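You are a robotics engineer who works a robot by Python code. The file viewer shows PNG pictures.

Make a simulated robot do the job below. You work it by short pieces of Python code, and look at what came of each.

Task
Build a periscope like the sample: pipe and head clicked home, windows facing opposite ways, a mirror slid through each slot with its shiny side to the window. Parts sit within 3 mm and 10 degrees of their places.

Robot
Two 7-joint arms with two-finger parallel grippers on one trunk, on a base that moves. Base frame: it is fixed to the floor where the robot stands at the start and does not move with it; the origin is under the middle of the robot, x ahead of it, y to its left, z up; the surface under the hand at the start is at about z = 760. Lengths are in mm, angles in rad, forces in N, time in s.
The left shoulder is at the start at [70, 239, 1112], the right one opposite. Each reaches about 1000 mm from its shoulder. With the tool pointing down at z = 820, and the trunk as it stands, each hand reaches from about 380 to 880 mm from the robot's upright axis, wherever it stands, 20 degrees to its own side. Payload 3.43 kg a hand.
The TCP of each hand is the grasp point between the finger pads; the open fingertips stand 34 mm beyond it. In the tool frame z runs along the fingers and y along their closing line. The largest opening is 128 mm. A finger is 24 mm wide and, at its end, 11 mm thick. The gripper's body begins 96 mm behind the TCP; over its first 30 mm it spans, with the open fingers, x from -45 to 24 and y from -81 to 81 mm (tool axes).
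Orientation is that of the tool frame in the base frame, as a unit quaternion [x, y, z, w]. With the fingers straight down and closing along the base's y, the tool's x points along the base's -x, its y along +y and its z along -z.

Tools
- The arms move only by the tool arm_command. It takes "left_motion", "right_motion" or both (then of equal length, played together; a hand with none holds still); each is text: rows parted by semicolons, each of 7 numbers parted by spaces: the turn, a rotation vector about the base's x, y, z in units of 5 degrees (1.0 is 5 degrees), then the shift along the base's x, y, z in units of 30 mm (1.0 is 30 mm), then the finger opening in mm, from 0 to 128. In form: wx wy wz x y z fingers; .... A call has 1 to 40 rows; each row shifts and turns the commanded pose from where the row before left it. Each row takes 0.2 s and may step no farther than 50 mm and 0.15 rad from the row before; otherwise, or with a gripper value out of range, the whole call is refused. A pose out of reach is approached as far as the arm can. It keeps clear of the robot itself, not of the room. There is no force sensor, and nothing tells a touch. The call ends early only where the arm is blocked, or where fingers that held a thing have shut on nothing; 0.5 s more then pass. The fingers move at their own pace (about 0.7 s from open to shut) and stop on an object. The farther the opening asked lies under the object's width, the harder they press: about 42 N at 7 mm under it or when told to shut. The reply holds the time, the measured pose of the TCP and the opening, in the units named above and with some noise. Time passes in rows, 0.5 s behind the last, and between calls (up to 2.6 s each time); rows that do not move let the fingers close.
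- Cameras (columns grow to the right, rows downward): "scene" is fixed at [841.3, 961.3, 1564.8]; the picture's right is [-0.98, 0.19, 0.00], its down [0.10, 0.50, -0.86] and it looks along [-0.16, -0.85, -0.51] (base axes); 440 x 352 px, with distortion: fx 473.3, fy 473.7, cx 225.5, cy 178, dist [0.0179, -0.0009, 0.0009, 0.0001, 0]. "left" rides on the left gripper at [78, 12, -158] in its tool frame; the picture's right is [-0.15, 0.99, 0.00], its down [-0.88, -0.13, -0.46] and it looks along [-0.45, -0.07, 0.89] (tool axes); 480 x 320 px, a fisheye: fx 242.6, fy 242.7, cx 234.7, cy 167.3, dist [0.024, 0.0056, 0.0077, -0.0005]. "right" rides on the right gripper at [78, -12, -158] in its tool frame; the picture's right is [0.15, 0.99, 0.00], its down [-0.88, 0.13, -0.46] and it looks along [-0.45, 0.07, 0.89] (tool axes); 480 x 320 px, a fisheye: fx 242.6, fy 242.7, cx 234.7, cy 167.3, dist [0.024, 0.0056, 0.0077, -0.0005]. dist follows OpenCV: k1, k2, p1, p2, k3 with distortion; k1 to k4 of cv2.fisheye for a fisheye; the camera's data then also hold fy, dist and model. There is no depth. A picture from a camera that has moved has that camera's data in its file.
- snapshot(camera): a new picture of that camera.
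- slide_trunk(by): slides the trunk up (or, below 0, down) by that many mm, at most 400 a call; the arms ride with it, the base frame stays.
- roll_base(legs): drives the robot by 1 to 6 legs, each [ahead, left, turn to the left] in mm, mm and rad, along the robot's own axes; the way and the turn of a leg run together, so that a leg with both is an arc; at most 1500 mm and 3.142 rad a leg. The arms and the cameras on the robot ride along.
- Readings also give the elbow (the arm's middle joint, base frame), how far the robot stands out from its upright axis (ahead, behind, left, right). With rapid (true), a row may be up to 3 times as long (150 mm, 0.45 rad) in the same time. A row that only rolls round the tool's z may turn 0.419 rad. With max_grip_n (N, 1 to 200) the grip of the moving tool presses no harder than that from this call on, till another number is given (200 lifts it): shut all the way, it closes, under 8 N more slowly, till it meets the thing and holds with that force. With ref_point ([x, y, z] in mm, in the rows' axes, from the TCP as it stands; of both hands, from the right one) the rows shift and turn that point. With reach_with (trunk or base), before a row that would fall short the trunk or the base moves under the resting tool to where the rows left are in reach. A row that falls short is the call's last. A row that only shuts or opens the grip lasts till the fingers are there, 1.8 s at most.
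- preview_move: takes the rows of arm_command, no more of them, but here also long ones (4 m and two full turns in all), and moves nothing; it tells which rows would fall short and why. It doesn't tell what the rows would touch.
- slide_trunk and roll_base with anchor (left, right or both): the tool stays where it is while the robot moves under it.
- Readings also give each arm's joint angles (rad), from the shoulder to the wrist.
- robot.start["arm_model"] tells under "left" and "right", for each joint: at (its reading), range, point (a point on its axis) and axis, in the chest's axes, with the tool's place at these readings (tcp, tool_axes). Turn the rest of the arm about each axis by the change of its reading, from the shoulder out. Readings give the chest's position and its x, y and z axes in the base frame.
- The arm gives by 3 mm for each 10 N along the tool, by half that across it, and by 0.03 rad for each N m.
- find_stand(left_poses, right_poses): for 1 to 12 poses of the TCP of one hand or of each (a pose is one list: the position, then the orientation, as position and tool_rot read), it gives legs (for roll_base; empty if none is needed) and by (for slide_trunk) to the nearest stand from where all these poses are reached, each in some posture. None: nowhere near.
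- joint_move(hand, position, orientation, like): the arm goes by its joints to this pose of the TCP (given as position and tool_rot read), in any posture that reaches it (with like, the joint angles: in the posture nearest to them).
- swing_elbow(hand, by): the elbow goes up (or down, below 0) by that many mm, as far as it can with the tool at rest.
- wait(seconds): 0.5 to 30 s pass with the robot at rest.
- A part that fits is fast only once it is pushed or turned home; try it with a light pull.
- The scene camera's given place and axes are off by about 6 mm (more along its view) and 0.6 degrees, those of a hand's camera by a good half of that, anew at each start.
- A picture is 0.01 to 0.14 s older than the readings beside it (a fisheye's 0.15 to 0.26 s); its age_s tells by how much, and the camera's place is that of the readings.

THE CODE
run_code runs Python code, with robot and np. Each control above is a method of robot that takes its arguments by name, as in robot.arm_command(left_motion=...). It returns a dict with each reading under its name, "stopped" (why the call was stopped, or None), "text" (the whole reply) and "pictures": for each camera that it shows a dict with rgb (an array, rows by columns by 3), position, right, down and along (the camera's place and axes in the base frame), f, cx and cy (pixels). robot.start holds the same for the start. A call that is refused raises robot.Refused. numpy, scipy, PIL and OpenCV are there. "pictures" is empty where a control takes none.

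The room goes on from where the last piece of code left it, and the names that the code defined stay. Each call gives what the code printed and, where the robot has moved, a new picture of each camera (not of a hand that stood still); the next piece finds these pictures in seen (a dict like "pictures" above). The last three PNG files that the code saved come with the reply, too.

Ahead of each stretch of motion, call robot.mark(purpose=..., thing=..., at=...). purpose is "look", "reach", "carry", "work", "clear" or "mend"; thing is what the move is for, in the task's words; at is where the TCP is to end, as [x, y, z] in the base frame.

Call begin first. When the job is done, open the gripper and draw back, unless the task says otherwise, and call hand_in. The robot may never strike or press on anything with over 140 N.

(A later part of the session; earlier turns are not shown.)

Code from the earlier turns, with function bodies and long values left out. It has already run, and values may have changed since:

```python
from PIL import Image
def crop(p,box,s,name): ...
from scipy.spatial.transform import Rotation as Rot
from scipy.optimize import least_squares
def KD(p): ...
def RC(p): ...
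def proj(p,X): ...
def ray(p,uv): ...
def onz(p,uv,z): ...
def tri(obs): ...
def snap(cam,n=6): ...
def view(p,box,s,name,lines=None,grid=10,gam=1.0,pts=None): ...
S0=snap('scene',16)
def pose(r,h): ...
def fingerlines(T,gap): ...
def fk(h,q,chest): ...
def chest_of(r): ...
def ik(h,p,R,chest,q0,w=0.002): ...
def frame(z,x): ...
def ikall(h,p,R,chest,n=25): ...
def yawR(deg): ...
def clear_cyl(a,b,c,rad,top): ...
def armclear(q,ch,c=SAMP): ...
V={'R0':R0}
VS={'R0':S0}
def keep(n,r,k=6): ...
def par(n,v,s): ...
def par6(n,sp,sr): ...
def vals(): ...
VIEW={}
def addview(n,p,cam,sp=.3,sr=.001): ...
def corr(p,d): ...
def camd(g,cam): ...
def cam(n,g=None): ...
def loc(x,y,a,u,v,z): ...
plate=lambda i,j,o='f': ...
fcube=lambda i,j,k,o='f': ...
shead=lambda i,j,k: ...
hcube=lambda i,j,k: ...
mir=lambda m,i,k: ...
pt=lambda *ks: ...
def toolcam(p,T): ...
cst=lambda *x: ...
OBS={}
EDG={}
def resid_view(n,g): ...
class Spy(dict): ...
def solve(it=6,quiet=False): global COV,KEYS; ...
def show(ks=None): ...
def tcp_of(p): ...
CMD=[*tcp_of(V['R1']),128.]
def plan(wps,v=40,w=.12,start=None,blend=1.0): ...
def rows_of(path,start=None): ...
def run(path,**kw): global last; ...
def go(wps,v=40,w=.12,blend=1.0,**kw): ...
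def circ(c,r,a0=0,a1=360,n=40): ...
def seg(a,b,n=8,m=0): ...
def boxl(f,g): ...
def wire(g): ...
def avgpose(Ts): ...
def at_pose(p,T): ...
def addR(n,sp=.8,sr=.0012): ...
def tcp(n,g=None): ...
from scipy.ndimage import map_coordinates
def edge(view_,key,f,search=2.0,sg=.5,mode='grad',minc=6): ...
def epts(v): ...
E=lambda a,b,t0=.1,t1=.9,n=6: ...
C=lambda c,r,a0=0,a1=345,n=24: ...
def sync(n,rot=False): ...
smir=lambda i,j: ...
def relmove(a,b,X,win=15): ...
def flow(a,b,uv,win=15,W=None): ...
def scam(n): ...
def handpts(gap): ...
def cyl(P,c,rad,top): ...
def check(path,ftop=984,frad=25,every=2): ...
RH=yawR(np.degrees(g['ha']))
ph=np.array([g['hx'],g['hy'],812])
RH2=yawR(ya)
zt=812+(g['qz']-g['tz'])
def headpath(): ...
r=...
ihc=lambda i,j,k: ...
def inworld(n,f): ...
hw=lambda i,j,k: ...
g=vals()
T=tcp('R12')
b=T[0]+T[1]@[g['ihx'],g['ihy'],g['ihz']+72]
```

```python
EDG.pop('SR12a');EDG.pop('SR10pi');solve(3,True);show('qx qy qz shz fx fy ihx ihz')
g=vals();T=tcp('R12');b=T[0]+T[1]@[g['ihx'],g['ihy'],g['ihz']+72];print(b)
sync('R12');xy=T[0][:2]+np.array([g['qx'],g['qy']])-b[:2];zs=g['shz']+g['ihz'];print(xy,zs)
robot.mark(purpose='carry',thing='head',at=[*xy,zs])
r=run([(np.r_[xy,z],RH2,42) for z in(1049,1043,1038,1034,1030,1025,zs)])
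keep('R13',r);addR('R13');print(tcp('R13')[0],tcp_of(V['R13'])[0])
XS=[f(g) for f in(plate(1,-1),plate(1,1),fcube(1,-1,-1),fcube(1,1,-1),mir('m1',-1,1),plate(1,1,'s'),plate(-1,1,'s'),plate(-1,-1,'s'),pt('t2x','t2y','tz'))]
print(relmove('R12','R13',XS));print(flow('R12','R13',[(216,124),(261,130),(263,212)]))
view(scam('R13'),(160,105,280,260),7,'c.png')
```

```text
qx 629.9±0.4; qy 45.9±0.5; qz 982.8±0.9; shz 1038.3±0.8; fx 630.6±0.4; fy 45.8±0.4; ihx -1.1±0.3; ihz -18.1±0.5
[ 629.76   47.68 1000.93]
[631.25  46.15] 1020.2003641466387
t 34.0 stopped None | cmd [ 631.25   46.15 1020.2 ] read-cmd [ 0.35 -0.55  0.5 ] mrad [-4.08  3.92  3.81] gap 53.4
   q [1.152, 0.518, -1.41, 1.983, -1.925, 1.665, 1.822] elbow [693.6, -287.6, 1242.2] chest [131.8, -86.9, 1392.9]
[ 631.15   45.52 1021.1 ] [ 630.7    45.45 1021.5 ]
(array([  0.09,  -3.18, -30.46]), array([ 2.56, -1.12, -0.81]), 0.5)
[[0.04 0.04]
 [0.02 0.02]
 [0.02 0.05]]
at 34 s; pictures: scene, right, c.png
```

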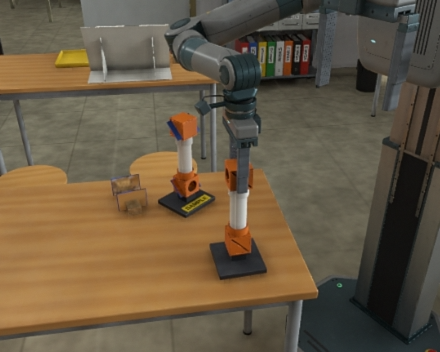

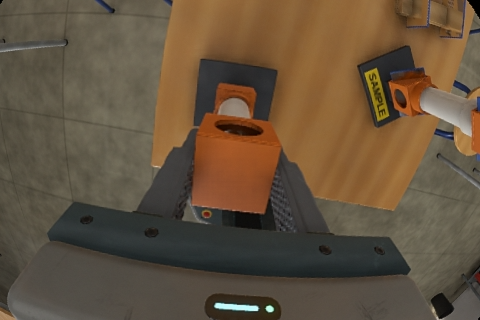

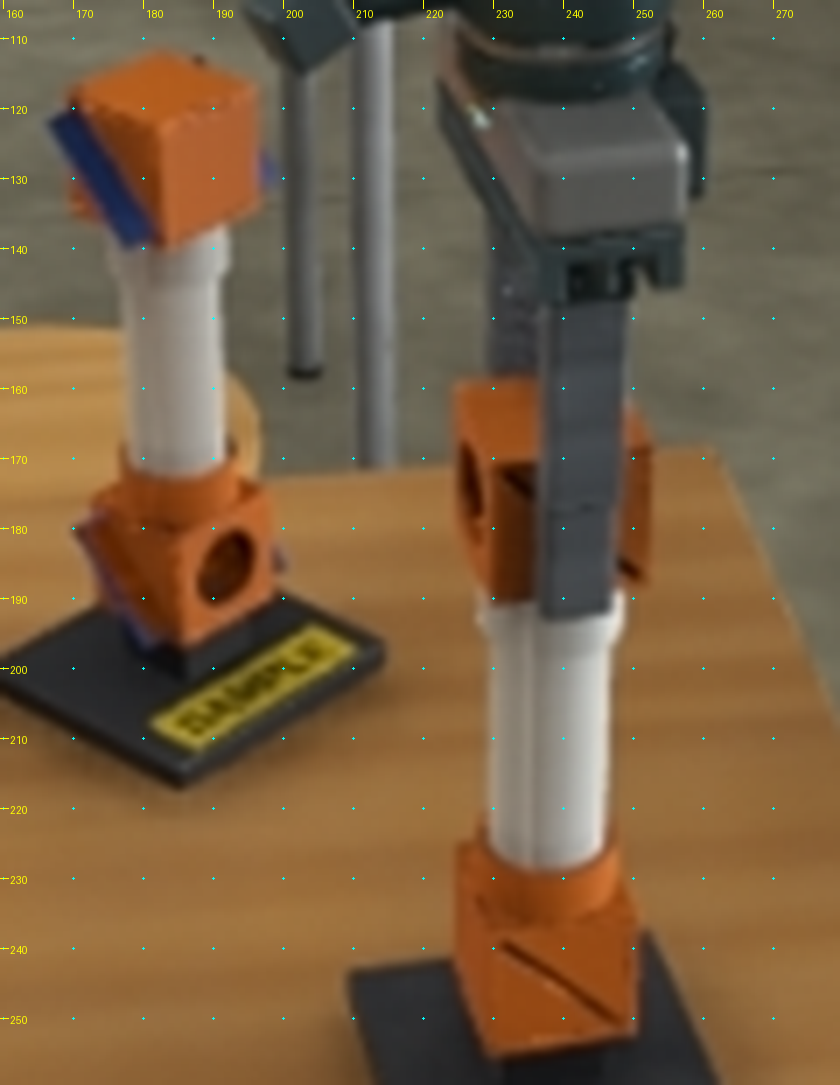

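```python
robot.mark(purpose='work',thing='head',at=[*xy,zs-1])
r=run([(np.r_[xy,zs-d],RH2,42) for d in(4,8,11)])
keep('R14',r);addR('R14');print(tcp('R14')[0],tcp_of(V['R14'])[0])
print(relmove('R13','R14',XS));print(flow('R12','R14',[(216,124),(261,130),(263,212)]),flow('R13','R14',[(227,162),(228,175)],9,VS))
for v in('R13','R14'):
    addR(v,3,.002)
for it in range(2):
  for v in('R12','R13','R14'):
    edge(v,'p2',E(plate(1,-1),plate(1,1)));edge(v,'p3',E(plate(-1,-1),plate(1,-1),.25,.9));edge(v,'p4',E(plate(-1,1),plate(1,1),.25,.9))
    edge(v,'c1',E(fcube(1,-1,-1),fcube(1,1,-1)));edge(v,'c2',E(fcube(1,-1,1),fcube(-1,-1,1),.1,.6,4));edge(v,'c3',E(fcube(1,1,1),fcube(-1,1,1),.1,.5,4))
    edge(v,'s1',E(plate(1,1,'s'),plate(1,-1,'s'),.05,.25,3));edge(v,'s2',E(plate(-1,-1,'s'),plate(1,-1,'s'),.05,.35,3))
    edge(v,'t',E(pt('t1x','t1y','tz'),pt('t2x','t2y','tz'),.5,.95,4),sg=1)
  solve(2)
for v in('R12','R13','R14'): print(tcp(v)[0])
show('shz qz ihz')
```

```text
t 34.9 stopped None | cmd [ 631.25   46.15 1009.2 ] read-cmd [-0.65 -0.65  9.6 ] mrad [-2.   -0.04  1.81] gap 53.4
   q [1.147, 0.517, -1.412, 1.974, -1.932, 1.66, 1.815] elbow [694.6, -284.2, 1241.6] chest [128.6, -88.2, 1392.9]
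[ 630.78   45.18 1019.27] [ 630.97   44.86 1019.74]
(array([-0.08,  0.19, -4.83]), array([ 0.86, -0.52,  1.43]), 0.11)
[[-0.04  0.02]
 [ 0.01  0.02]
 [ 0.04  0.03]] [[0.35 0.65]
 [0.46 1.14]]
{'S': 0.5, 'L0': 0.59, 'R0': 0.79, 'R1': 0.69, 'L1': 0.67, 'TR': 0.68, 'TL': 0.87, 'R2': 0.7, 'R3': 0.61, 'R4': 0.55, 'TR4': 0.83, 'R9': 0.96, 'R10': 0.6, 'R11': 0.54, 'R12': 0.62, 'TR12': 0.89, 'SR12': 0.74, 'R13': 0.56, 'R14': 0.54}
{'S': 0.5, 'L0': 0.59, 'R0': 0.8, 'R1': 0.69, 'L1': 0.67, 'TR': 0.69, 'TL': 0.87, 'R2': 0.7, 'R3': 0.62, 'R4': 0.55, 'TR4': 0.84, 'R9': 0.97, 'R10': 0.6, 'R11': 0.54, 'R12': 0.63, 'TR12': 0.89, 'SR12': 0.73, 'R13': 0.54, 'R14': 0.53}
[ 631.18   47.9  1054.73]
[ 631.07   45.51 1021.68]
[ 630.48   45.67 1017.5 ]
shz 1038.1±0.8; qz 982.6±0.9; ihz -18.2±0.5
at 35 s; pictures: scene
```

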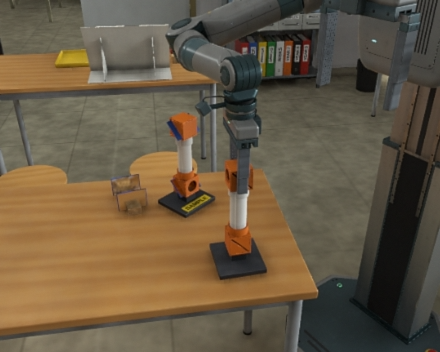

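```python
robot.mark(purpose='work',thing='head',at=[*xy,1022])
r=run([(np.r_[xy,z],RH2,42) for z in(1015,1019,1022)])
keep('R15',r);addR('R15');print(tcp('R15')[0],tcp_of(V['R15'])[0])
print(relmove('R14','R15',XS));print(flow('R14','R15',[(216,124),(261,130),(263,212)]),flow('R14','R15',[(227,162),(228,175),(241,145)],9,VS),flow('R13','R15',[(227,162),(228,175),(241,145)],9,VS))
```

```text
t 36.0 stopped None | cmd [ 631.25   46.15 1022.  ] read-cmd [ 0.15 -0.95 -0.5 ] mrad [-6.12  5.88  3.81] gap 53.4
   q [1.15, 0.518, -1.407, 1.981, -1.923, 1.667, 1.82] elbow [696.4, -287.2, 1239.8] chest [131.6, -87.0, 1392.9]
[ 631.06   45.09 1021.87] [ 630.72   44.98 1022.24]
(array([0.82, 0.39, 2.03]), array([-2.16,  3.06, -0.48]), 0.08)
[[-0.   -0.02]
 [ 0.   -0.02]
 [-0.02  0.08]] [[-0.65 -0.58]
 [-0.51 -1.14]
 [-0.6  -0.92]] [[-1.28 -0.48]
 [-0.04 -0.08]
 [-0.34 -0.11]]
at 36 s; pictures: scene
```

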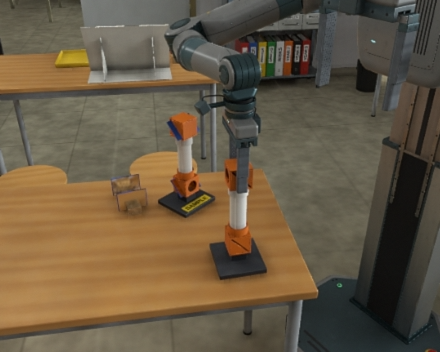

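```python
def ecc(a,b,box,W=VS):
    A,B=[W[k]['rgb'].astype(float) for k in(a,b)];B=B*A[200:,:150].mean()/B[200:,:150].mean()
    yy,xx=np.mgrid[box[1]:box[3],box[0]:box[2]]
    f=lambda d:np.concatenate([(map_coordinates(B[...,k],[yy+d[1],xx+d[0]],order=3)-A[yy,xx,k]).ravel() for k in range(3)])
    return least_squares(f,[0.01,0.01],diff_step=None,x_scale=1).x
for a,b in(('R13','R14'),('R14','R15'),('R12','R13'),('R10','R15')):
    print(a,b,'plate',ecc(a,b,(210,258,270,282)),'collar',ecc(a,b,(225,194,250,203)),'head',ecc(a,b,(224,160,252,188)),'hand',ecc(a,b,(226,118,256,150)))
for a,b in(('R5','R6'),('R6','R7'),('R7','R8')): print(a,b,ecc(a,b,(215,135,262,160)))
ims=[Image.fromarray(VS[k]['rgb']).crop((218,150,260,210)).resize((42*11,60*11),Image.LANCZOS) for k in('R13','R14','R15')]
Image.fromarray(np.hstack([np.array(i) for i in ims])).save('a.png')
```

```text
R13 R14 plate [0.01 0.  ] collar [-0.1   0.25] head [0.34 0.68] hand [0.31 0.65]
R14 R15 plate [-0.02 -0.  ] collar [-0.3  -1.02] head [-0.48 -0.88] hand [-0.61 -0.89]
R12 R13 plate [0.01 0.  ] collar [0.02 0.47] head [-0.71  5.61] hand [-0.55 14.45]
R10 R15 plate [0.07 0.09] collar [-0.37 -0.04] head [-2.54  6.05] hand [-10.22   2.53]
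R5 R6 [0.01 0.02]
R6 R7 [0.1  0.02]
R7 R8 [-0.08 -0.03]
at 36 s; pictures: a.png
```

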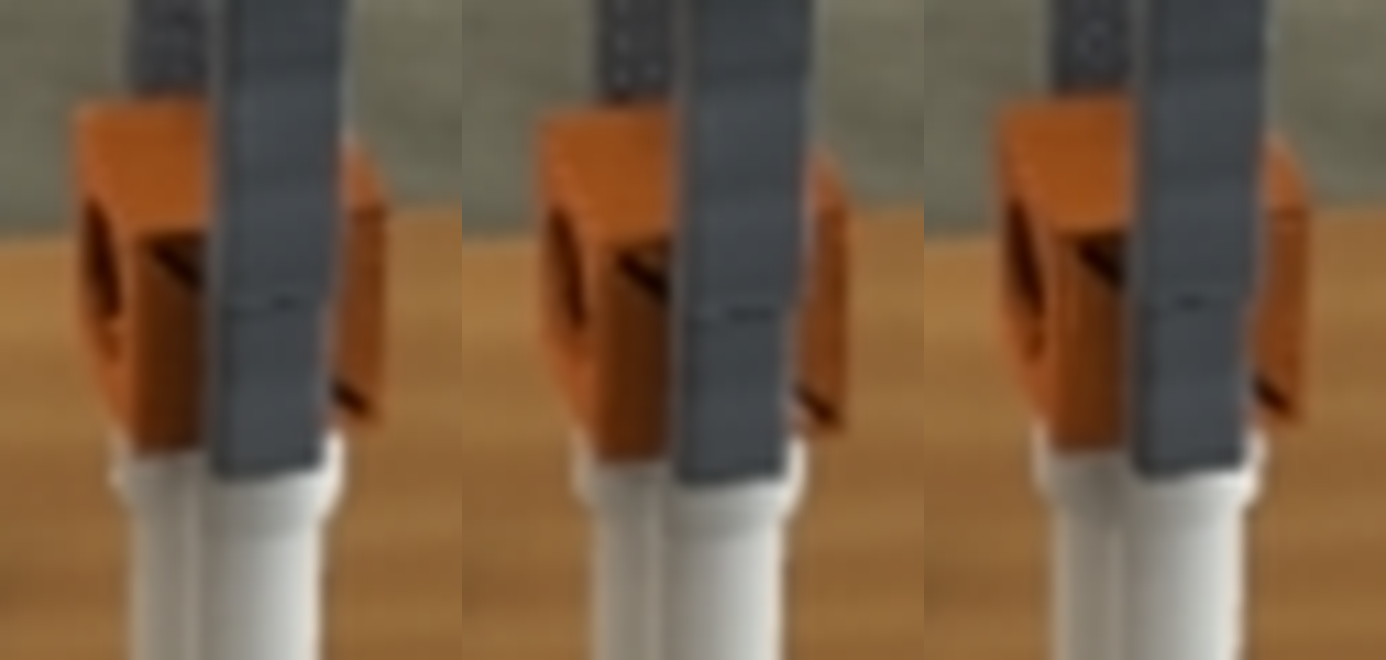

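```python
ims=[Image.fromarray(VS[k]['rgb']).crop((222,180,254,240)).resize((32*9,60*9),Image.LANCZOS) for k in('R10','R12','R13','R14','R15')]
Image.fromarray(np.hstack([np.array(i) for i in ims])).save('a.png')
for k in('R6','R8','R9','R10','R11','R12','R13','R14','R15'):
    A=VS[k]['rgb'].astype(float); w=A[...,2]/A[...,0]
    print(k,'L',(w[190:202,225:232].sum(1)).round(2),'R',(w[190:202,244:251].sum(1)).round(2))
print('R8-9',ecc('R8','R9',(215,125,268,150)))
ims=[Image.fromarray(V[k]['rgb']).crop((208,78,264,138)).resize((56*9,60*9),Image.LANCZOS) for k in('R13','R14','R15')]
Image.fromarray(np.hstack([np.array(i) for i in ims])).save('b.png')
```

```text
R6 L [5.97 5.98 6.   6.04 6.06 5.92 5.28 4.33 4.17 3.98 3.73 3.61] R [7.24 7.31 7.33 7.38 7.47 7.48 7.51 7.53 7.54 7.54 7.56 7.57]
R8 L [5.95 5.95 5.95 5.94 5.98 5.85 5.13 4.33 4.14 3.97 3.72 3.6 ] R [7.29 7.32 7.35 7.4  7.45 7.43 7.46 7.39 7.43 7.44 7.5  7.49]
code33:5: RuntimeWarning: divide by zero encountered in divide
  A=VS[k]['rgb'].astype(float); w=A[...,2]/A[...,0]
R9 L [6.63 6.55 6.41 5.93 5.17 4.53 4.03 3.77 3.69 3.65 3.63 3.6 ] R [6.9  6.88 6.88 6.88 6.79 6.52 6.11 5.83 5.82 5.84 5.86 5.87]
R10 L [4.47 4.43 4.4  4.4  4.24 3.99 3.77 3.68 3.67 3.65 3.63 3.59] R [5.98 5.95 5.91 5.9  5.8  5.59 5.34 5.09 4.98 4.92 4.87 4.78]
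R11 L [4.46 4.42 4.42 4.43 4.25 4.02 3.8  3.71 3.67 3.66 3.64 3.59] R [5.98 5.94 5.93 5.89 5.78 5.58 5.35 5.08 4.98 4.92 4.85 4.78]
R12 L [4.4  4.39 4.42 4.43 4.26 4.03 3.78 3.69 3.67 3.65 3.64 3.6 ] R [5.96 5.95 5.93 5.9  5.78 5.58 5.32 5.06 4.96 4.92 4.85 4.78]
R13 L [3.06 3.68 4.15 4.28 4.14 3.91 3.71 3.65 3.65 3.65 3.63 3.6 ] R [6.14 6.21 6.08 5.96 5.81 5.59 5.34 5.08 4.97 4.91 4.85 4.78]
R14 L [2.8  3.26 3.86 4.13 4.14 3.93 3.7  3.64 3.64 3.66 3.67 3.64] R [6.04 6.17 6.1  5.91 5.77 5.56 5.31 5.06 4.95 4.9  4.81 4.71]
R15 L [3.24 3.93 4.27 4.26 4.11 3.86 3.72 3.72 3.76 3.78 3.76 3.72] R [5.88 5.84 5.63 5.51 5.39 5.14 4.82 4.73 4.7  4.69 4.65 4.64]
R8-9 [ 0.38 -0.04]
at 36 s; pictures: a.png, b.png
```

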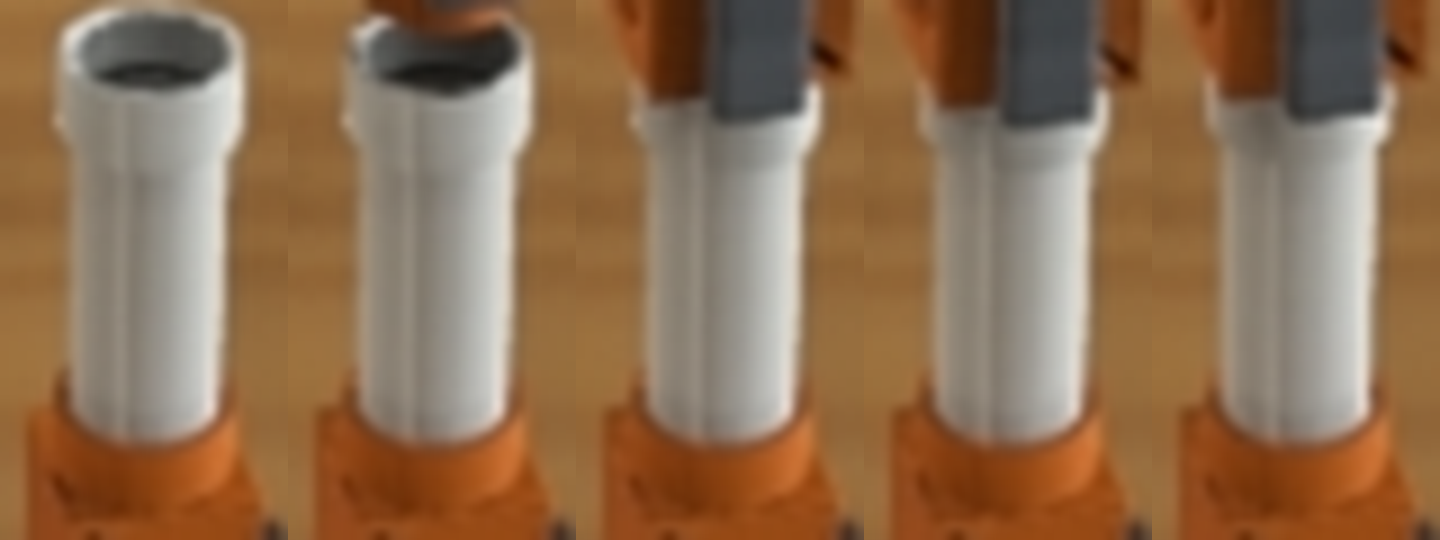

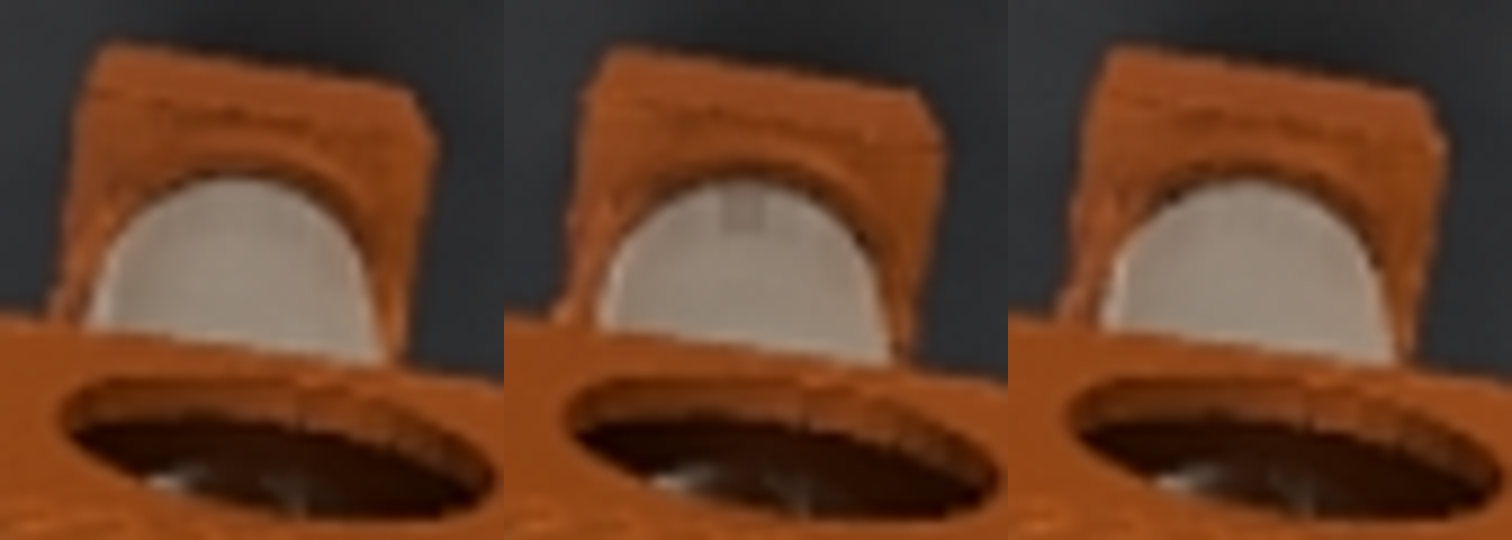

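```python
robot.mark(purpose='work',thing='head',at=[*xy,1026])
r=run([(np.r_[xy,z],RH2,42) for z in(1024,1026)])
keep('R16',r,10);addR('R16');print(tcp('R16')[0],tcp_of(V['R16'])[0])
def prof(k):
    A=VS[k]['rgb'].astype(float)+1; w=A[...,2]/A[...,0]
    print(k,'L',(w[188:200,225:232].sum(1)).round(2),'R',(w[188:200,244:251].sum(1)).round(2))
for k in('R14','R15','R16'):prof(k)
for a,b in(('R14','R16'),('R15','R16')):
    print(a,b,'plate',ecc(a,b,(210,258,270,282)),'foot',ecc(a,b,(224,232,252,258)),'head',ecc(a,b,(224,160,252,188)),'hand',ecc(a,b,(226,118,256,150)))
def strip(ks,box=(222,175,254,240),s=12,name='a.png'):
    Image.fromarray(np.hstack([np.array(Image.fromarray(VS[k]['rgb']).crop(box).resize(((box[2]-box[0])*s,(box[3]-box[1])*s),Image.LANCZOS)) for k in ks])).save(name)
strip(('R14','R15','R16'))
```

```text
t 36.7 stopped None | cmd [ 631.25   46.15 1026.  ] read-cmd [-0.05 -1.15 -1.  ] mrad [-6.08  3.88  3.81] gap 53.4
   q [1.155, 0.518, -1.405, 1.986, -1.918, 1.672, 1.824] elbow [695.0, -287.4, 1242.4] chest [131.4, -87.1, 1393.0]
[ 630.6    45.18 1025.42] [ 630.     45.36 1025.84]
R14 L [2.19 2.53 2.84 3.29 3.89 4.15 4.16 3.95 3.72 3.66 3.66 3.68] R [5.33 5.64 6.04 6.18 6.11 5.92 5.78 5.57 5.32 5.07 4.96 4.92]
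R15 L [2.47 2.83 3.27 3.96 4.28 4.28 4.13 3.89 3.74 3.74 3.78 3.8 ] R [5.11 5.57 5.89 5.84 5.64 5.52 5.4  5.15 4.83 4.74 4.72 4.7 ]
R16 L [3.09 3.62 4.16 4.33 4.27 4.08 3.86 3.71 3.67 3.71 3.75 3.75] R [5.94 5.99 5.91 5.78 5.66 5.42 5.1  4.84 4.75 4.75 4.75 4.72]
R14 R16 plate [-0.01 -0.  ] foot [ 0. -0.] head [-0.35 -2.38] hand [-0.28 -2.54]
R15 R16 plate [0.01 0.  ] foot [-0. -0.] head [ 0.13 -1.53] hand [ 0.37 -1.63]
at 37 s; pictures: scene, right, a.png
```

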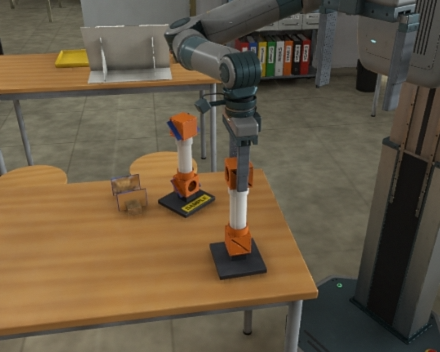

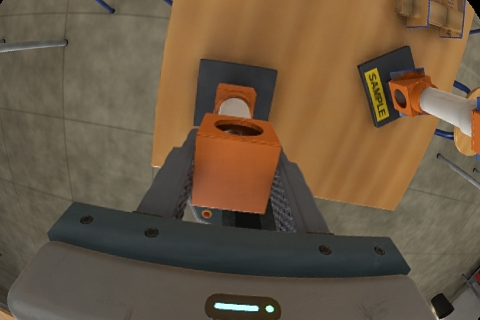

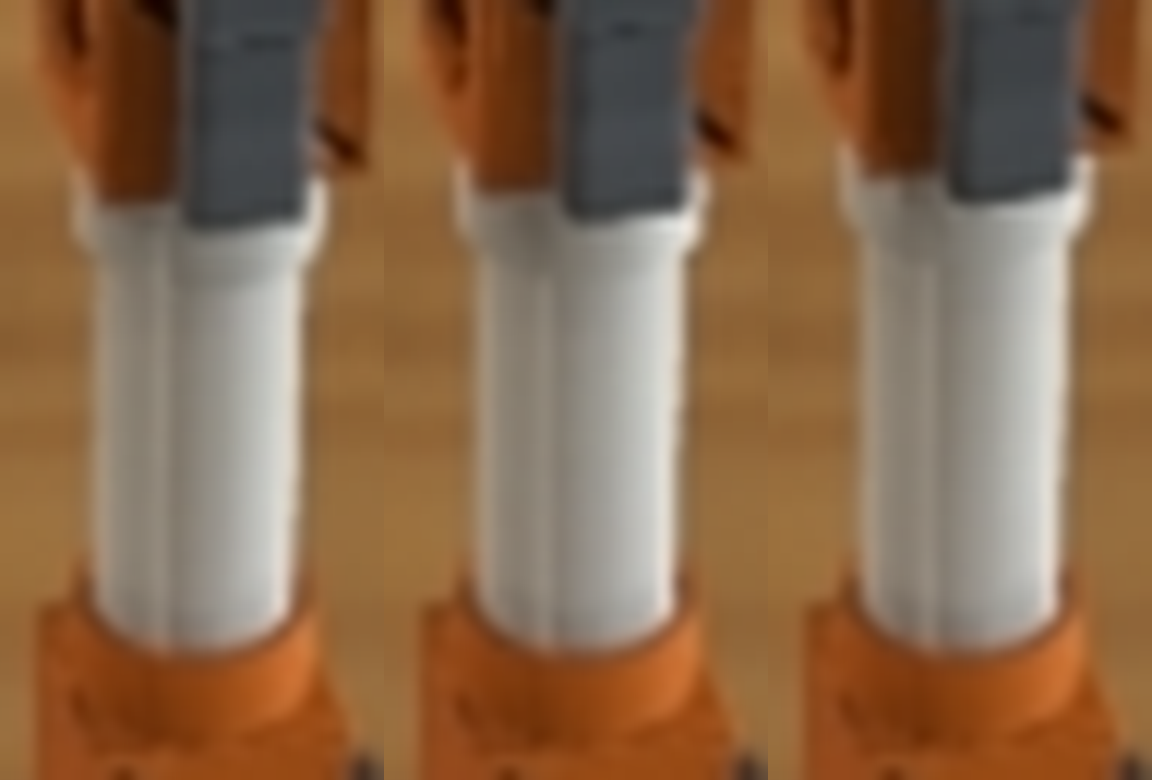

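```python
xy2=xy+[-.8,.3]
robot.mark(purpose='mend',thing='pipe',at=[*xy2,1044])
r=run([(np.r_[xy2,z],RH2,42) for z in(1032,1039,1044)])
keep('R17',r);print('hand',ecc('R16','R17',(226,118,256,150)))
robot.mark(purpose='work',thing='pipe',at=[*xy2,1019.5])
strip(('R14','R16','R17'))
view(dict(V['R17']),(195,65,285,135),10,'b.png',gam=.8)
```

```text
t 37.9 stopped None | cmd [ 630.45   46.45 1044.  ] read-cmd [ 0.35 -2.55 -0.2 ] mrad [-6.08  3.88  3.81] gap 53.4
   q [1.18, 0.517, -1.386, 2.004, -1.885, 1.698, 1.838] elbow [696.6, -287.1, 1250.6] chest [131.5, -87.1, 1393.0]
hand [ 0.35 -8.2 ]
at 38 s; pictures: scene, right, a.png, b.png
```

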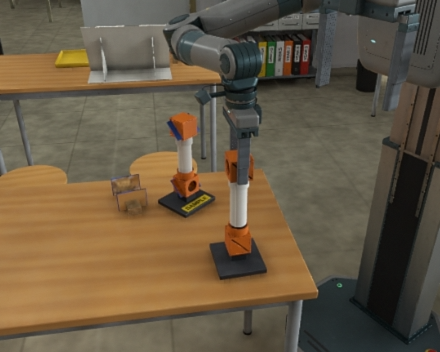

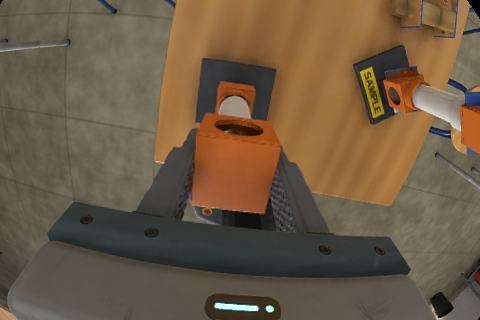

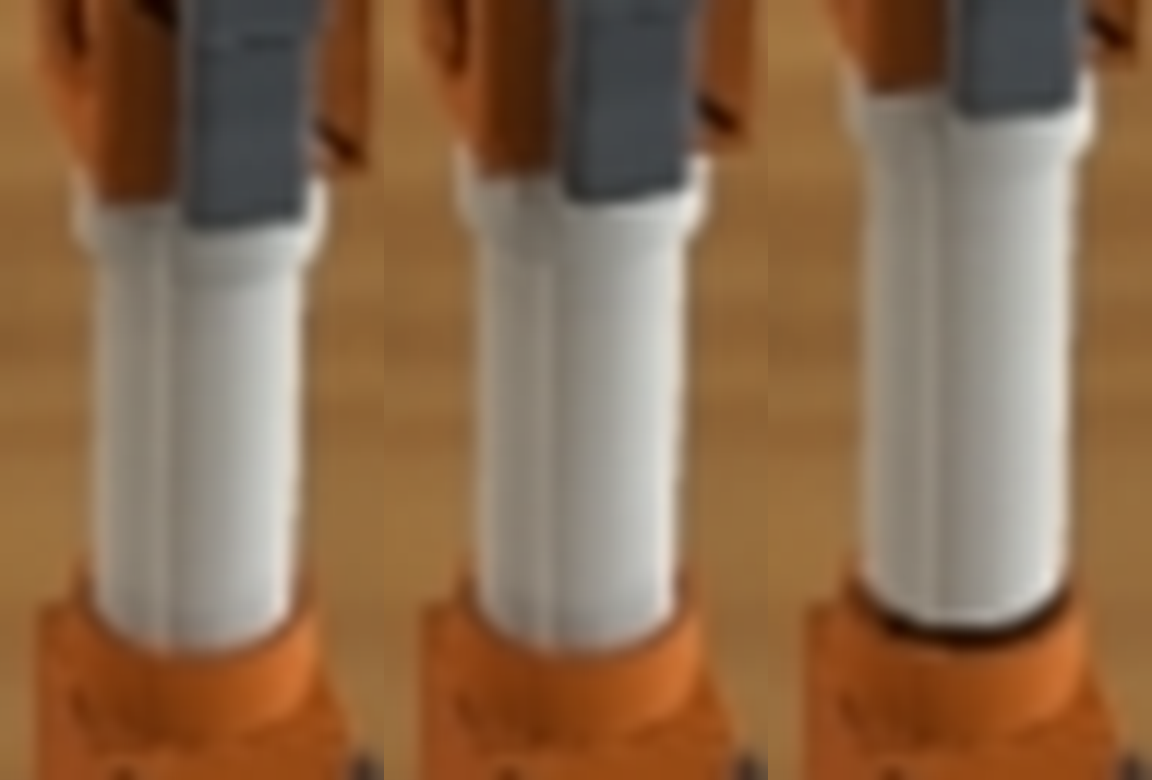

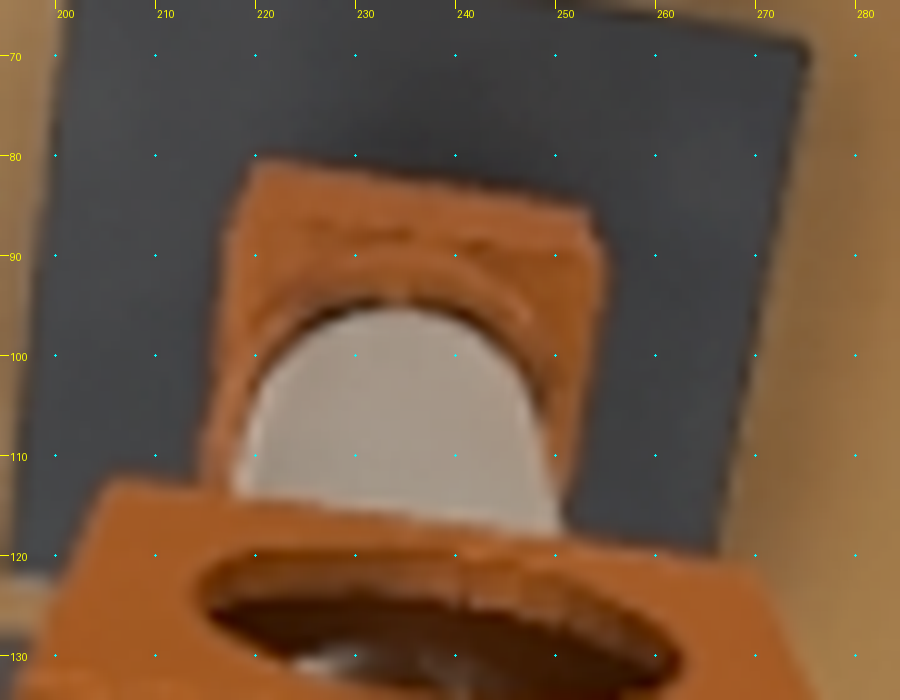

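```python
r=run([(np.r_[xy2,z],RH2,42) for z in(1040,1035,1029,1024,1020,1016,1012,1011)])
keep('R18',r,10);print(tcp_of(V['R18'])[0])
def cmp(a,b): print(a,b,'foot',ecc(a,b,(224,232,252,258)),'head',ecc(a,b,(224,160,252,188)),'hand',ecc(a,b,(226,118,256,150)))
cmp('R14','R18');prof('R14');prof('R18')
```

```text
t 39.7 stopped None | cmd [ 630.45   46.45 1011.  ] read-cmd [ 0.65 -0.75  9.2 ] mrad [-2.   -0.04  1.81] gap 53.4
   q [1.143, 0.515, -1.407, 1.976, -1.936, 1.667, 1.817] elbow [696.2, -288.7, 1238.3] chest [130.0, -87.9, 1393.4]
[ 630.59   45.45 1020.  ]
R14 R18 foot [ 0.06 -0.01] head [0.11 0.04] hand [ 0.14 -0.06]
R14 L [2.19 2.53 2.84 3.29 3.89 4.15 4.16 3.95 3.72 3.66 3.66 3.68] R [5.33 5.64 6.04 6.18 6.11 5.92 5.78 5.57 5.32 5.07 4.96 4.92]
R18 L [2.17 2.48 2.84 3.31 3.88 4.12 4.11 3.92 3.71 3.62 3.63 3.64] R [5.29 5.64 6.13 6.21 6.16 6.   5.86 5.69 5.39 5.08 4.97 4.92]
at 40 s; pictures: scene, right
```

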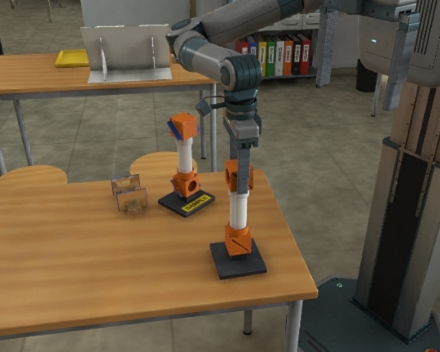

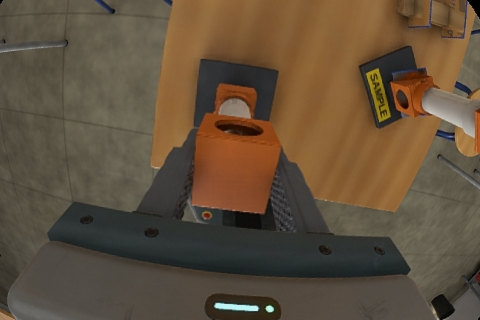

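```python
robot.mark(purpose='work',thing='pipe',at=[*xy2,1021.2])
r=run([(np.r_[xy2,z],RH2,42) for z in(1015,1018,1019.8,1020.7,1021.2)])
keep('R19',r,10);print(tcp_of(V['R19'])[0])
cmp('R18','R19');prof('R18');prof('R19');print(relmove('R18','R19',XS) if 'R18' in VIEW else relmove('R14','R19',XS))
```

```text
t 41.1 stopped None | cmd [ 630.45   46.45 1021.2 ] read-cmd [-0.45 -1.05  0.4 ] mrad [-2.04  1.96  3.81] gap 53.4
   q [1.147, 0.515, -1.403, 1.984, -1.93, 1.672, 1.824] elbow [693.0, -286.8, 1237.0] chest [133.0, -86.5, 1393.5]
[ 630.58   45.35 1022.15]
R18 R19 foot [0.01 0.01] head [ 0.01 -0.8 ] hand [ 0.03 -0.76]
R18 L [2.17 2.48 2.84 3.31 3.88 4.12 4.11 3.92 3.71 3.62 3.63 3.64] R [5.29 5.64 6.13 6.21 6.16 6.   5.86 5.69 5.39 5.08 4.97 4.92]
R19 L [2.44 2.74 3.15 3.69 4.02 4.03 3.93 3.69 3.57 3.58 3.6  3.59] R [5.45 5.79 6.16 6.22 6.11 5.97 5.78 5.49 5.17 5.03 5.   4.97]
(array([-0.38,  1.69,  1.43]), array([-5.57,  1.02, -1.42]), 0.15)
at 41 s; pictures: scene
```

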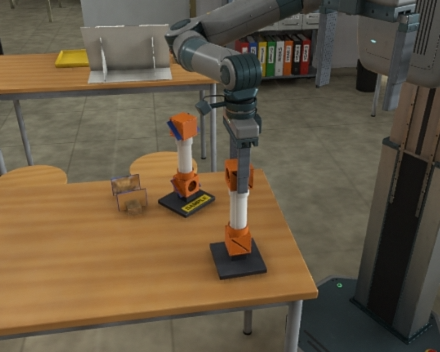

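```python
robot.mark(purpose='mend',thing='pipe',at=[*xy2,1020])
r=run([(np.r_[xy2,z],RH2,42) for z in(1026,1034,1043,1050,1051,1046,1041,1035,1029,1025)])
keep('R20',r,10);cmp('R18','R20')
robot.mark(purpose='work',thing='pipe',at=[*xy2,1019.5])
r=run([(np.r_[xy2,z],RH2,42) for z in(1022,1020,1019)])
keep('R21',r,10);print(tcp_of(V['R21'])[0])
cmp('R18','R21');prof('R18');prof('R21');print(relmove('R14','R21',XS))
```

```text
t 43.6 stopped None | cmd [ 630.45   46.45 1025.  ] read-cmd [-0.35 -0.65 -0.6 ] mrad [-0.04  2.    3.81] gap 53.4
   q [1.152, 0.52, -1.403, 1.99, -1.923, 1.67, 1.824] elbow [698.8, -286.7, 1241.4] chest [133.0, -86.6, 1393.6]
R18 R20 foot [0.01 0.01] head [-0.25 -2.36] hand [-0.3  -2.62]
t 44.5 stopped None | cmd [ 630.45   46.45 1019.  ] read-cmd [ 1.25 -0.35  0.3 ] mrad [1.92 4.04 3.81] gap 53.4
   q [1.147, 0.52, -1.407, 1.984, -1.93, 1.662, 1.819] elbow [692.2, -291.2, 1236.7] chest [132.7, -86.6, 1393.6]
[ 630.41   45.94 1021.24]
R18 R21 foot [0.01 0.01] head [-0.43 -0.63] hand [-0.48 -0.54]
R18 L [2.17 2.48 2.84 3.31 3.88 4.12 4.11 3.92 3.71 3.62 3.63 3.64] R [5.29 5.64 6.13 6.21 6.16 6.   5.86 5.69 5.39 5.08 4.97 4.92]
R21 L [2.32 2.73 3.06 3.59 4.17 4.24 4.14 3.9  3.68 3.69 3.73 3.75] R [5.27 5.64 6.02 6.08 5.91 5.76 5.59 5.36 5.06 4.85 4.79 4.76]
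(array([-0.02,  0.37,  0.81]), array([ 1.75,  0.68, -1.64]), 0.08)
at 45 s; pictures: scene
```

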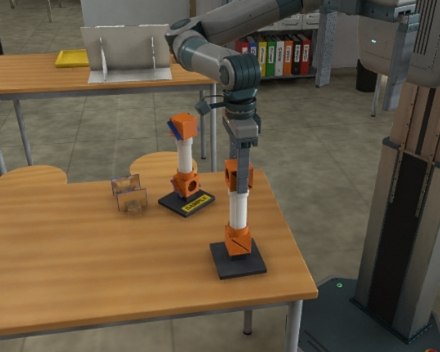

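```python
xy3=xy2+[-.5,-.3]
r=run([(np.r_[xy3,z],RH2,42) for z in(1017,1015,1014)])
keep('R22',r,10);print(tcp_of(V['R22'])[0])
cmp('R14','R22');prof('R14');prof('R22');print(relmove('R14','R22',XS))
```

```text
t 45.3 stopped None | cmd [ 629.95   46.15 1014.  ] read-cmd [-0.85 -0.75  5.9 ] mrad [0.   0.   1.81] gap 53.4
   q [1.145, 0.518, -1.41, 1.983, -1.936, 1.663, 1.82] elbow [692.2, -291.2, 1236.7] chest [131.6, -87.5, 1392.2]
[ 629.94   45.74 1018.24]
R14 R22 foot [ 0.09 -0.01] head [ 0.06 -0.11] hand [ 0.09 -0.19]
R14 L [2.19 2.53 2.84 3.29 3.89 4.15 4.16 3.95 3.72 3.66 3.66 3.68] R [5.33 5.64 6.04 6.18 6.11 5.92 5.78 5.57 5.32 5.07 4.96 4.92]
R22 L [2.22 2.5  2.81 3.27 3.87 4.12 4.05 3.89 3.68 3.6  3.6  3.6 ] R [5.25 5.52 6.02 6.23 6.22 6.03 5.88 5.69 5.39 5.09 4.96 4.9 ]
(array([-0.11, -0.37,  0.05]), array([ 2.09, -0.33, -2.33]), 0.09)
at 45 s; pictures: scene
```

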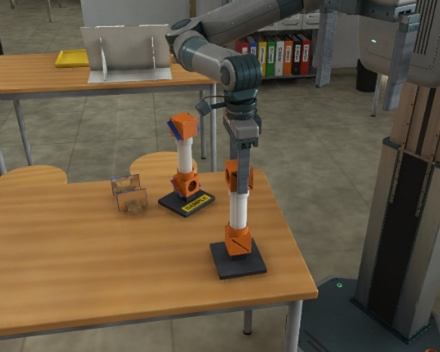

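```python
robot.mark(purpose='work',thing='pipe',at=[*xy3,1020.4])
r=run([(np.r_[xy3,z],RH2,42) for z in(1017,1019,1020,1020.4)])
keep('R23',r,10);print(tcp_of(V['R23'])[0])
cmp('R22','R23');prof('R22');prof('R23');print(relmove('R14','R23',XS))
```

```text
t 46.3 stopped None | cmd [ 629.95   46.15 1020.4 ] read-cmd [-0.85 -0.75 -0.5 ] mrad [0.   0.   1.81] gap 53.4
   q [1.145, 0.518, -1.408, 1.988, -1.936, 1.665, 1.824] elbow [692.2, -291.2, 1236.7] chest [133.1, -85.1, 1392.9]
[ 629.9    45.67 1018.26]
R22 R23 foot [0.01 0.01] head [-0.02  0.01] hand [-0.02 -0.04]
R22 L [2.22 2.5  2.81 3.27 3.87 4.12 4.05 3.89 3.68 3.6  3.6  3.6 ] R [5.25 5.52 6.02 6.23 6.22 6.03 5.88 5.69 5.39 5.09 4.96 4.9 ]
R23 L [2.15 2.5  2.84 3.31 3.94 4.16 4.09 3.89 3.69 3.59 3.59 3.58] R [5.4  5.64 6.11 6.22 6.17 6.02 5.88 5.69 5.38 5.09 4.95 4.9 ]
(array([-0.23, -0.24, -0.03]), array([ 1.66, -0.84, -2.5 ]), 0.05)
at 46 s; pictures: scene
```

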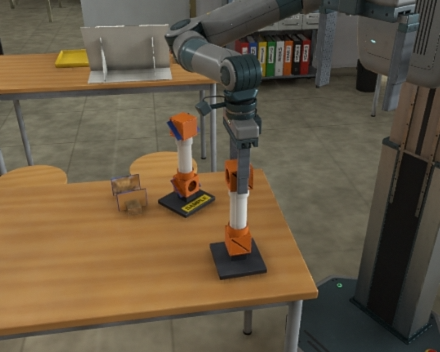

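```python
robot.mark(purpose='clear',thing='head',at=[*xy3,1100])
r=run([(CMD[0],RH2,76)])
keep('R24',r,10);addR('R24');print(tcp_of(V['R24'])[0])
print('hand',ecc('R23','R24',(222,108,260,138)),'head',ecc('R23','R24',(222,163,234,188)));prof('R23');prof('R24');print(relmove('R14','R24',XS))
print(flow('R23','R24',[(216,124),(261,130),(263,212)]))
strip(('R23','R24'),(218,150,260,240),10)
```

```text
t 46.9 stopped None | cmd [ 629.95   46.15 1020.4 ] read-cmd [-0.75 -0.55  1.1 ] mrad [0.   0.   1.81] gap 75.4
   q [1.147, 0.518, -1.407, 1.988, -1.93, 1.669, 1.826] elbow [695.4, -286.2, 1236.2] chest [131.6, -87.3, 1393.2]
[ 629.22   45.35 1021.33]
hand [ 0.26 -1.15] head [ 0.33 -0.26]
R23 L [2.15 2.5  2.84 3.31 3.94 4.16 4.09 3.89 3.69 3.59 3.59 3.58] R [5.4  5.64 6.11 6.22 6.17 6.02 5.88 5.69 5.38 5.09 4.95 4.9 ]
R24 L [2.5  2.79 3.14 3.54 4.01 4.06 3.96 3.79 3.6  3.57 3.59 3.59] R [6.98 6.85 6.8  6.66 6.53 6.22 5.82 5.62 5.39 5.19 5.07 5.01]
(array([-1.09, -0.15,  2.25]), array([ 1.23, -3.17, -2.12]), 0.1)
[[-0.58 -0.38]
 [-1.16 -0.54]
 [-0.79 -0.96]]
at 47 s; pictures: scene, right, a.png
```

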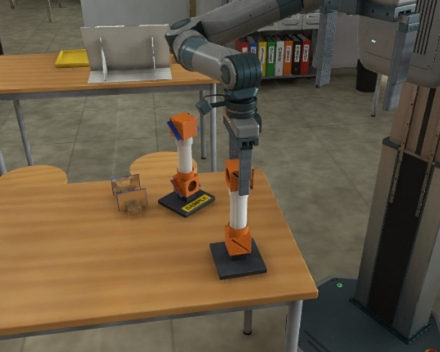

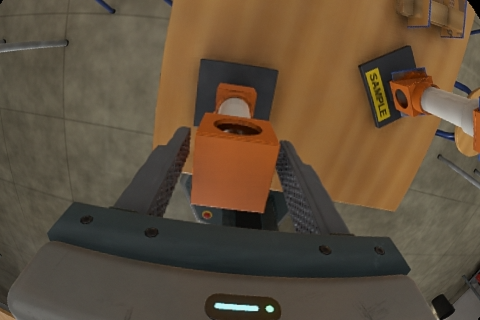

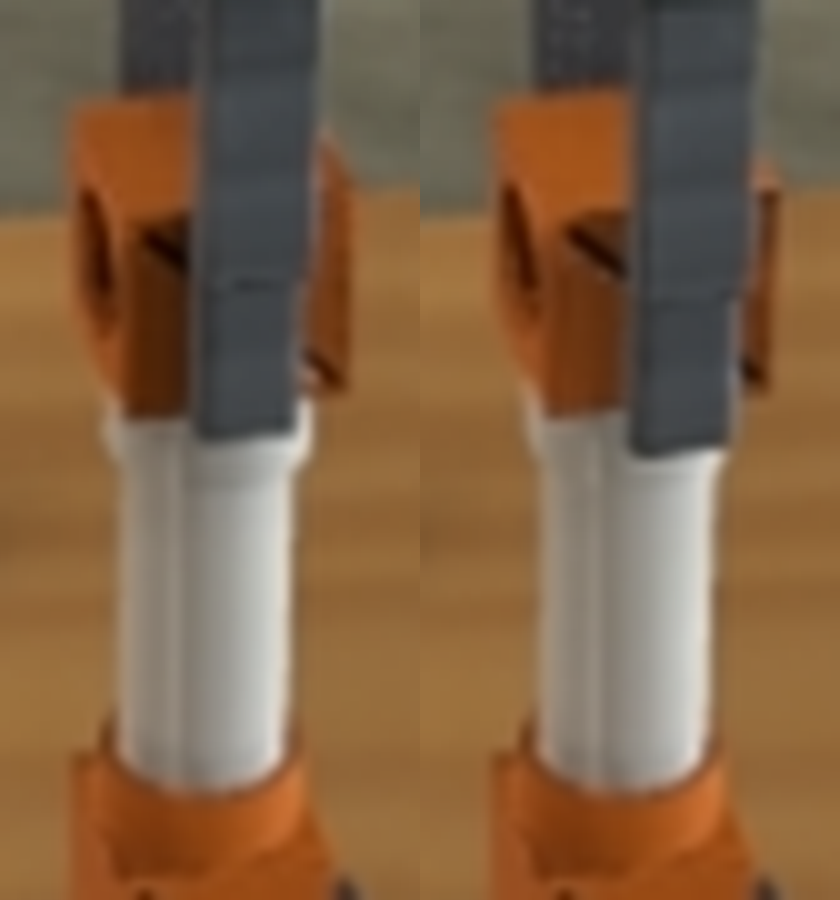

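```python
def headpos(k):
    A=VS[k]['rgb'].astype(float)
    c=(A[...,0]-A[...,2])
    col=c[154:165,226:229].mean(1); lo,hi=col[:2].mean(),col[-3:].mean(); top=164.5-((col-lo)/(hi-lo)).sum()
    row=c[162:166,219:229].mean(0); lo=row[:2].mean(); hi=row[6:8].mean(); left=226.5-((row[:8]-lo)/(hi-lo)).sum()
    b=A[...,2]; col=b[186:196,232:235].mean(1); lo,hi=col[:2].mean(),col[-2:].mean(); bot=195.5-((col-lo)/(hi-lo)).sum()
    w=(A[...,2]+1)/(A[...,0]+1); out=[]
    for r0 in(201,214):
        row=w[r0:r0+5,225:233].mean(0);lo,hi=row[:2].mean(),row[-1]; l=232.5-((row-lo)/(hi-lo)).sum()
        row=w[r0:r0+5,242:251].mean(0);lo,hi=row[-2:].mean(),row[:2].mean(); rr=241.5+((row-lo)/(hi-lo)).sum(); out.append((l+rr)/2)
    print(k,'top %.2f bottom %.2f left %.2f pipe centre %.2f %.2f'%(top,bot,left,*out))
VS['now']=snap('scene',16)
for k in('R10','R13','R14','R15','R16','R18','R19','R21','R22','R23','R24','now'): headpos(k)
```

```text
R10 top 162.59 bottom 189.69 left 220.50 pipe centre 238.11 237.87
R13 top 159.01 bottom 190.91 left 223.89 pipe centre 238.07 237.85
R14 top 159.84 bottom 191.68 left 223.93 pipe centre 238.05 237.86
R15 top 158.89 bottom 190.61 left 223.76 pipe centre 237.88 237.65
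R16 top 157.59 bottom 189.48 left 223.87 pipe centre 237.95 237.67
R18 top 159.78 bottom 191.62 left 223.94 pipe centre 238.17 237.96
R19 top 159.15 bottom 190.78 left 223.90 pipe centre 238.31 238.05
R21 top 159.28 bottom 190.94 left 223.84 pipe centre 237.99 237.84
R22 top 159.76 bottom 191.58 left 223.91 pipe centre 238.18 237.96
R23 top 159.73 bottom 191.49 left 223.92 pipe centre 238.17 237.97
R24 top 159.37 bottom 190.98 left 224.06 pipe centre 238.32 238.06
now top 159.38 bottom 190.98 left 224.09 pipe centre 238.32 238.05
at 47 s; pictures: none, as the robot has not moved
```

```python
xy4=xy3+[.6,0]
robot.mark(purpose='mend',thing='pipe',at=[*xy4,1019.5])
r=run([(np.r_[xy4,1019.5],RH2,62),(np.r_[xy4,1019.5],RH2,42)]+[(np.r_[xy4,z],RH2,42) for z in(1017,1014.5,1012.5)])
keep('R25',r,10);headpos('R25')
```

```text
t 48.4 stopped None | cmd [ 630.55   46.15 1012.5 ] read-cmd [-0.65 -0.75  7.3 ] mrad [-0.04  2.    1.81] gap 53.5
   q [1.143, 0.518, -1.407, 1.977, -1.932, 1.663, 1.817] elbow [693.6, -287.6, 1236.4] chest [130.0, -87.5, 1393.0]
R25 top 159.79 bottom 191.69 left 223.91 pipe centre 238.22 237.97
at 48 s; pictures: scene, right
```

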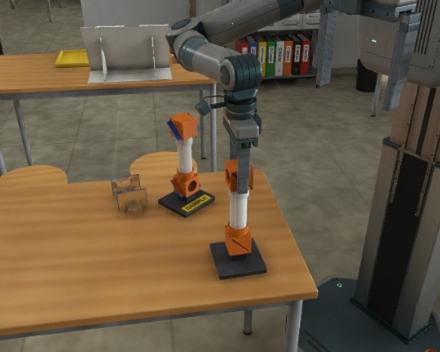

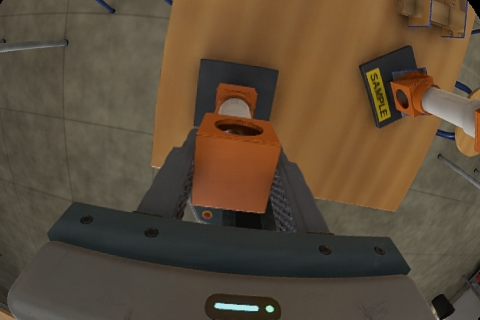

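```python
print('hand',ecc('R22','R25',(222,108,260,138)))
robot.mark(purpose='work',thing='pipe',at=[*xy4,1018])
r=run([(np.r_[xy4+[.5,0],1015.5],RH2,42),(np.r_[xy4+[1.2,0],1017.8],RH2,42)])
keep('R26',r,10);headpos('R25');headpos('R26');print('hand',ecc('R25','R26',(222,108,260,138)))
```

```text
hand [-0.05 -0.12]
t 49.0 stopped None | cmd [ 631.75   46.15 1017.8 ] read-cmd [-1.75 -0.75  2.  ] mrad [-0.08  4.    1.81] gap 53.5
   q [1.145, 0.517, -1.407, 1.979, -1.93, 1.665, 1.817] elbow [693.9, -289.4, 1240.3] chest [130.5, -87.4, 1392.5]
R25 top 159.79 bottom 191.69 left 223.91 pipe centre 238.22 237.97
R26 top 159.83 bottom 191.63 left 223.90 pipe centre 238.19 237.97
hand [-0.15  0.  ]
at 49 s; pictures: scene
```

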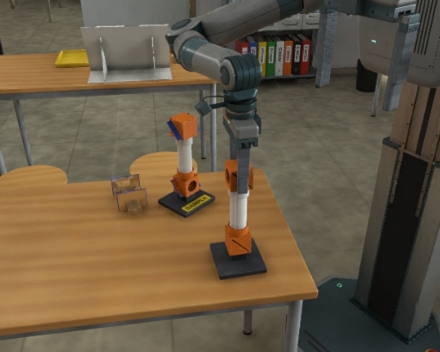

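```python
robot.mark(purpose='clear',thing='head',at=[*xy4,1100])
r=run([(np.r_[xy4+[.5,0],1017.3],RH2,76)])
keep('R27',r,10);addR('R27');headpos('R26');headpos('R27');print('hand',ecc('R26','R27',(222,108,260,138)))
print(flow('R26','R27',[(216,124),(261,130),(263,212)]))
```

```text
t 49.8 stopped None | cmd [ 631.05   46.15 1017.3 ] read-cmd [-0.85  1.35  0.3 ] mrad [-0.08  4.    1.81] gap 75.5
   q [1.141, 0.518, -1.408, 1.977, -1.934, 1.663, 1.817] elbow [693.9, -286.9, 1236.2] chest [132.7, -86.6, 1393.4]
R26 top 159.83 bottom 191.63 left 223.90 pipe centre 238.19 237.97
R27 top 159.71 bottom 191.53 left 223.97 pipe centre 238.23 237.97
hand [-0.51  0.91]
[[0.28 3.85]
 [1.2  4.24]
 [0.94 4.6 ]]
at 50 s; pictures: scene, right
```

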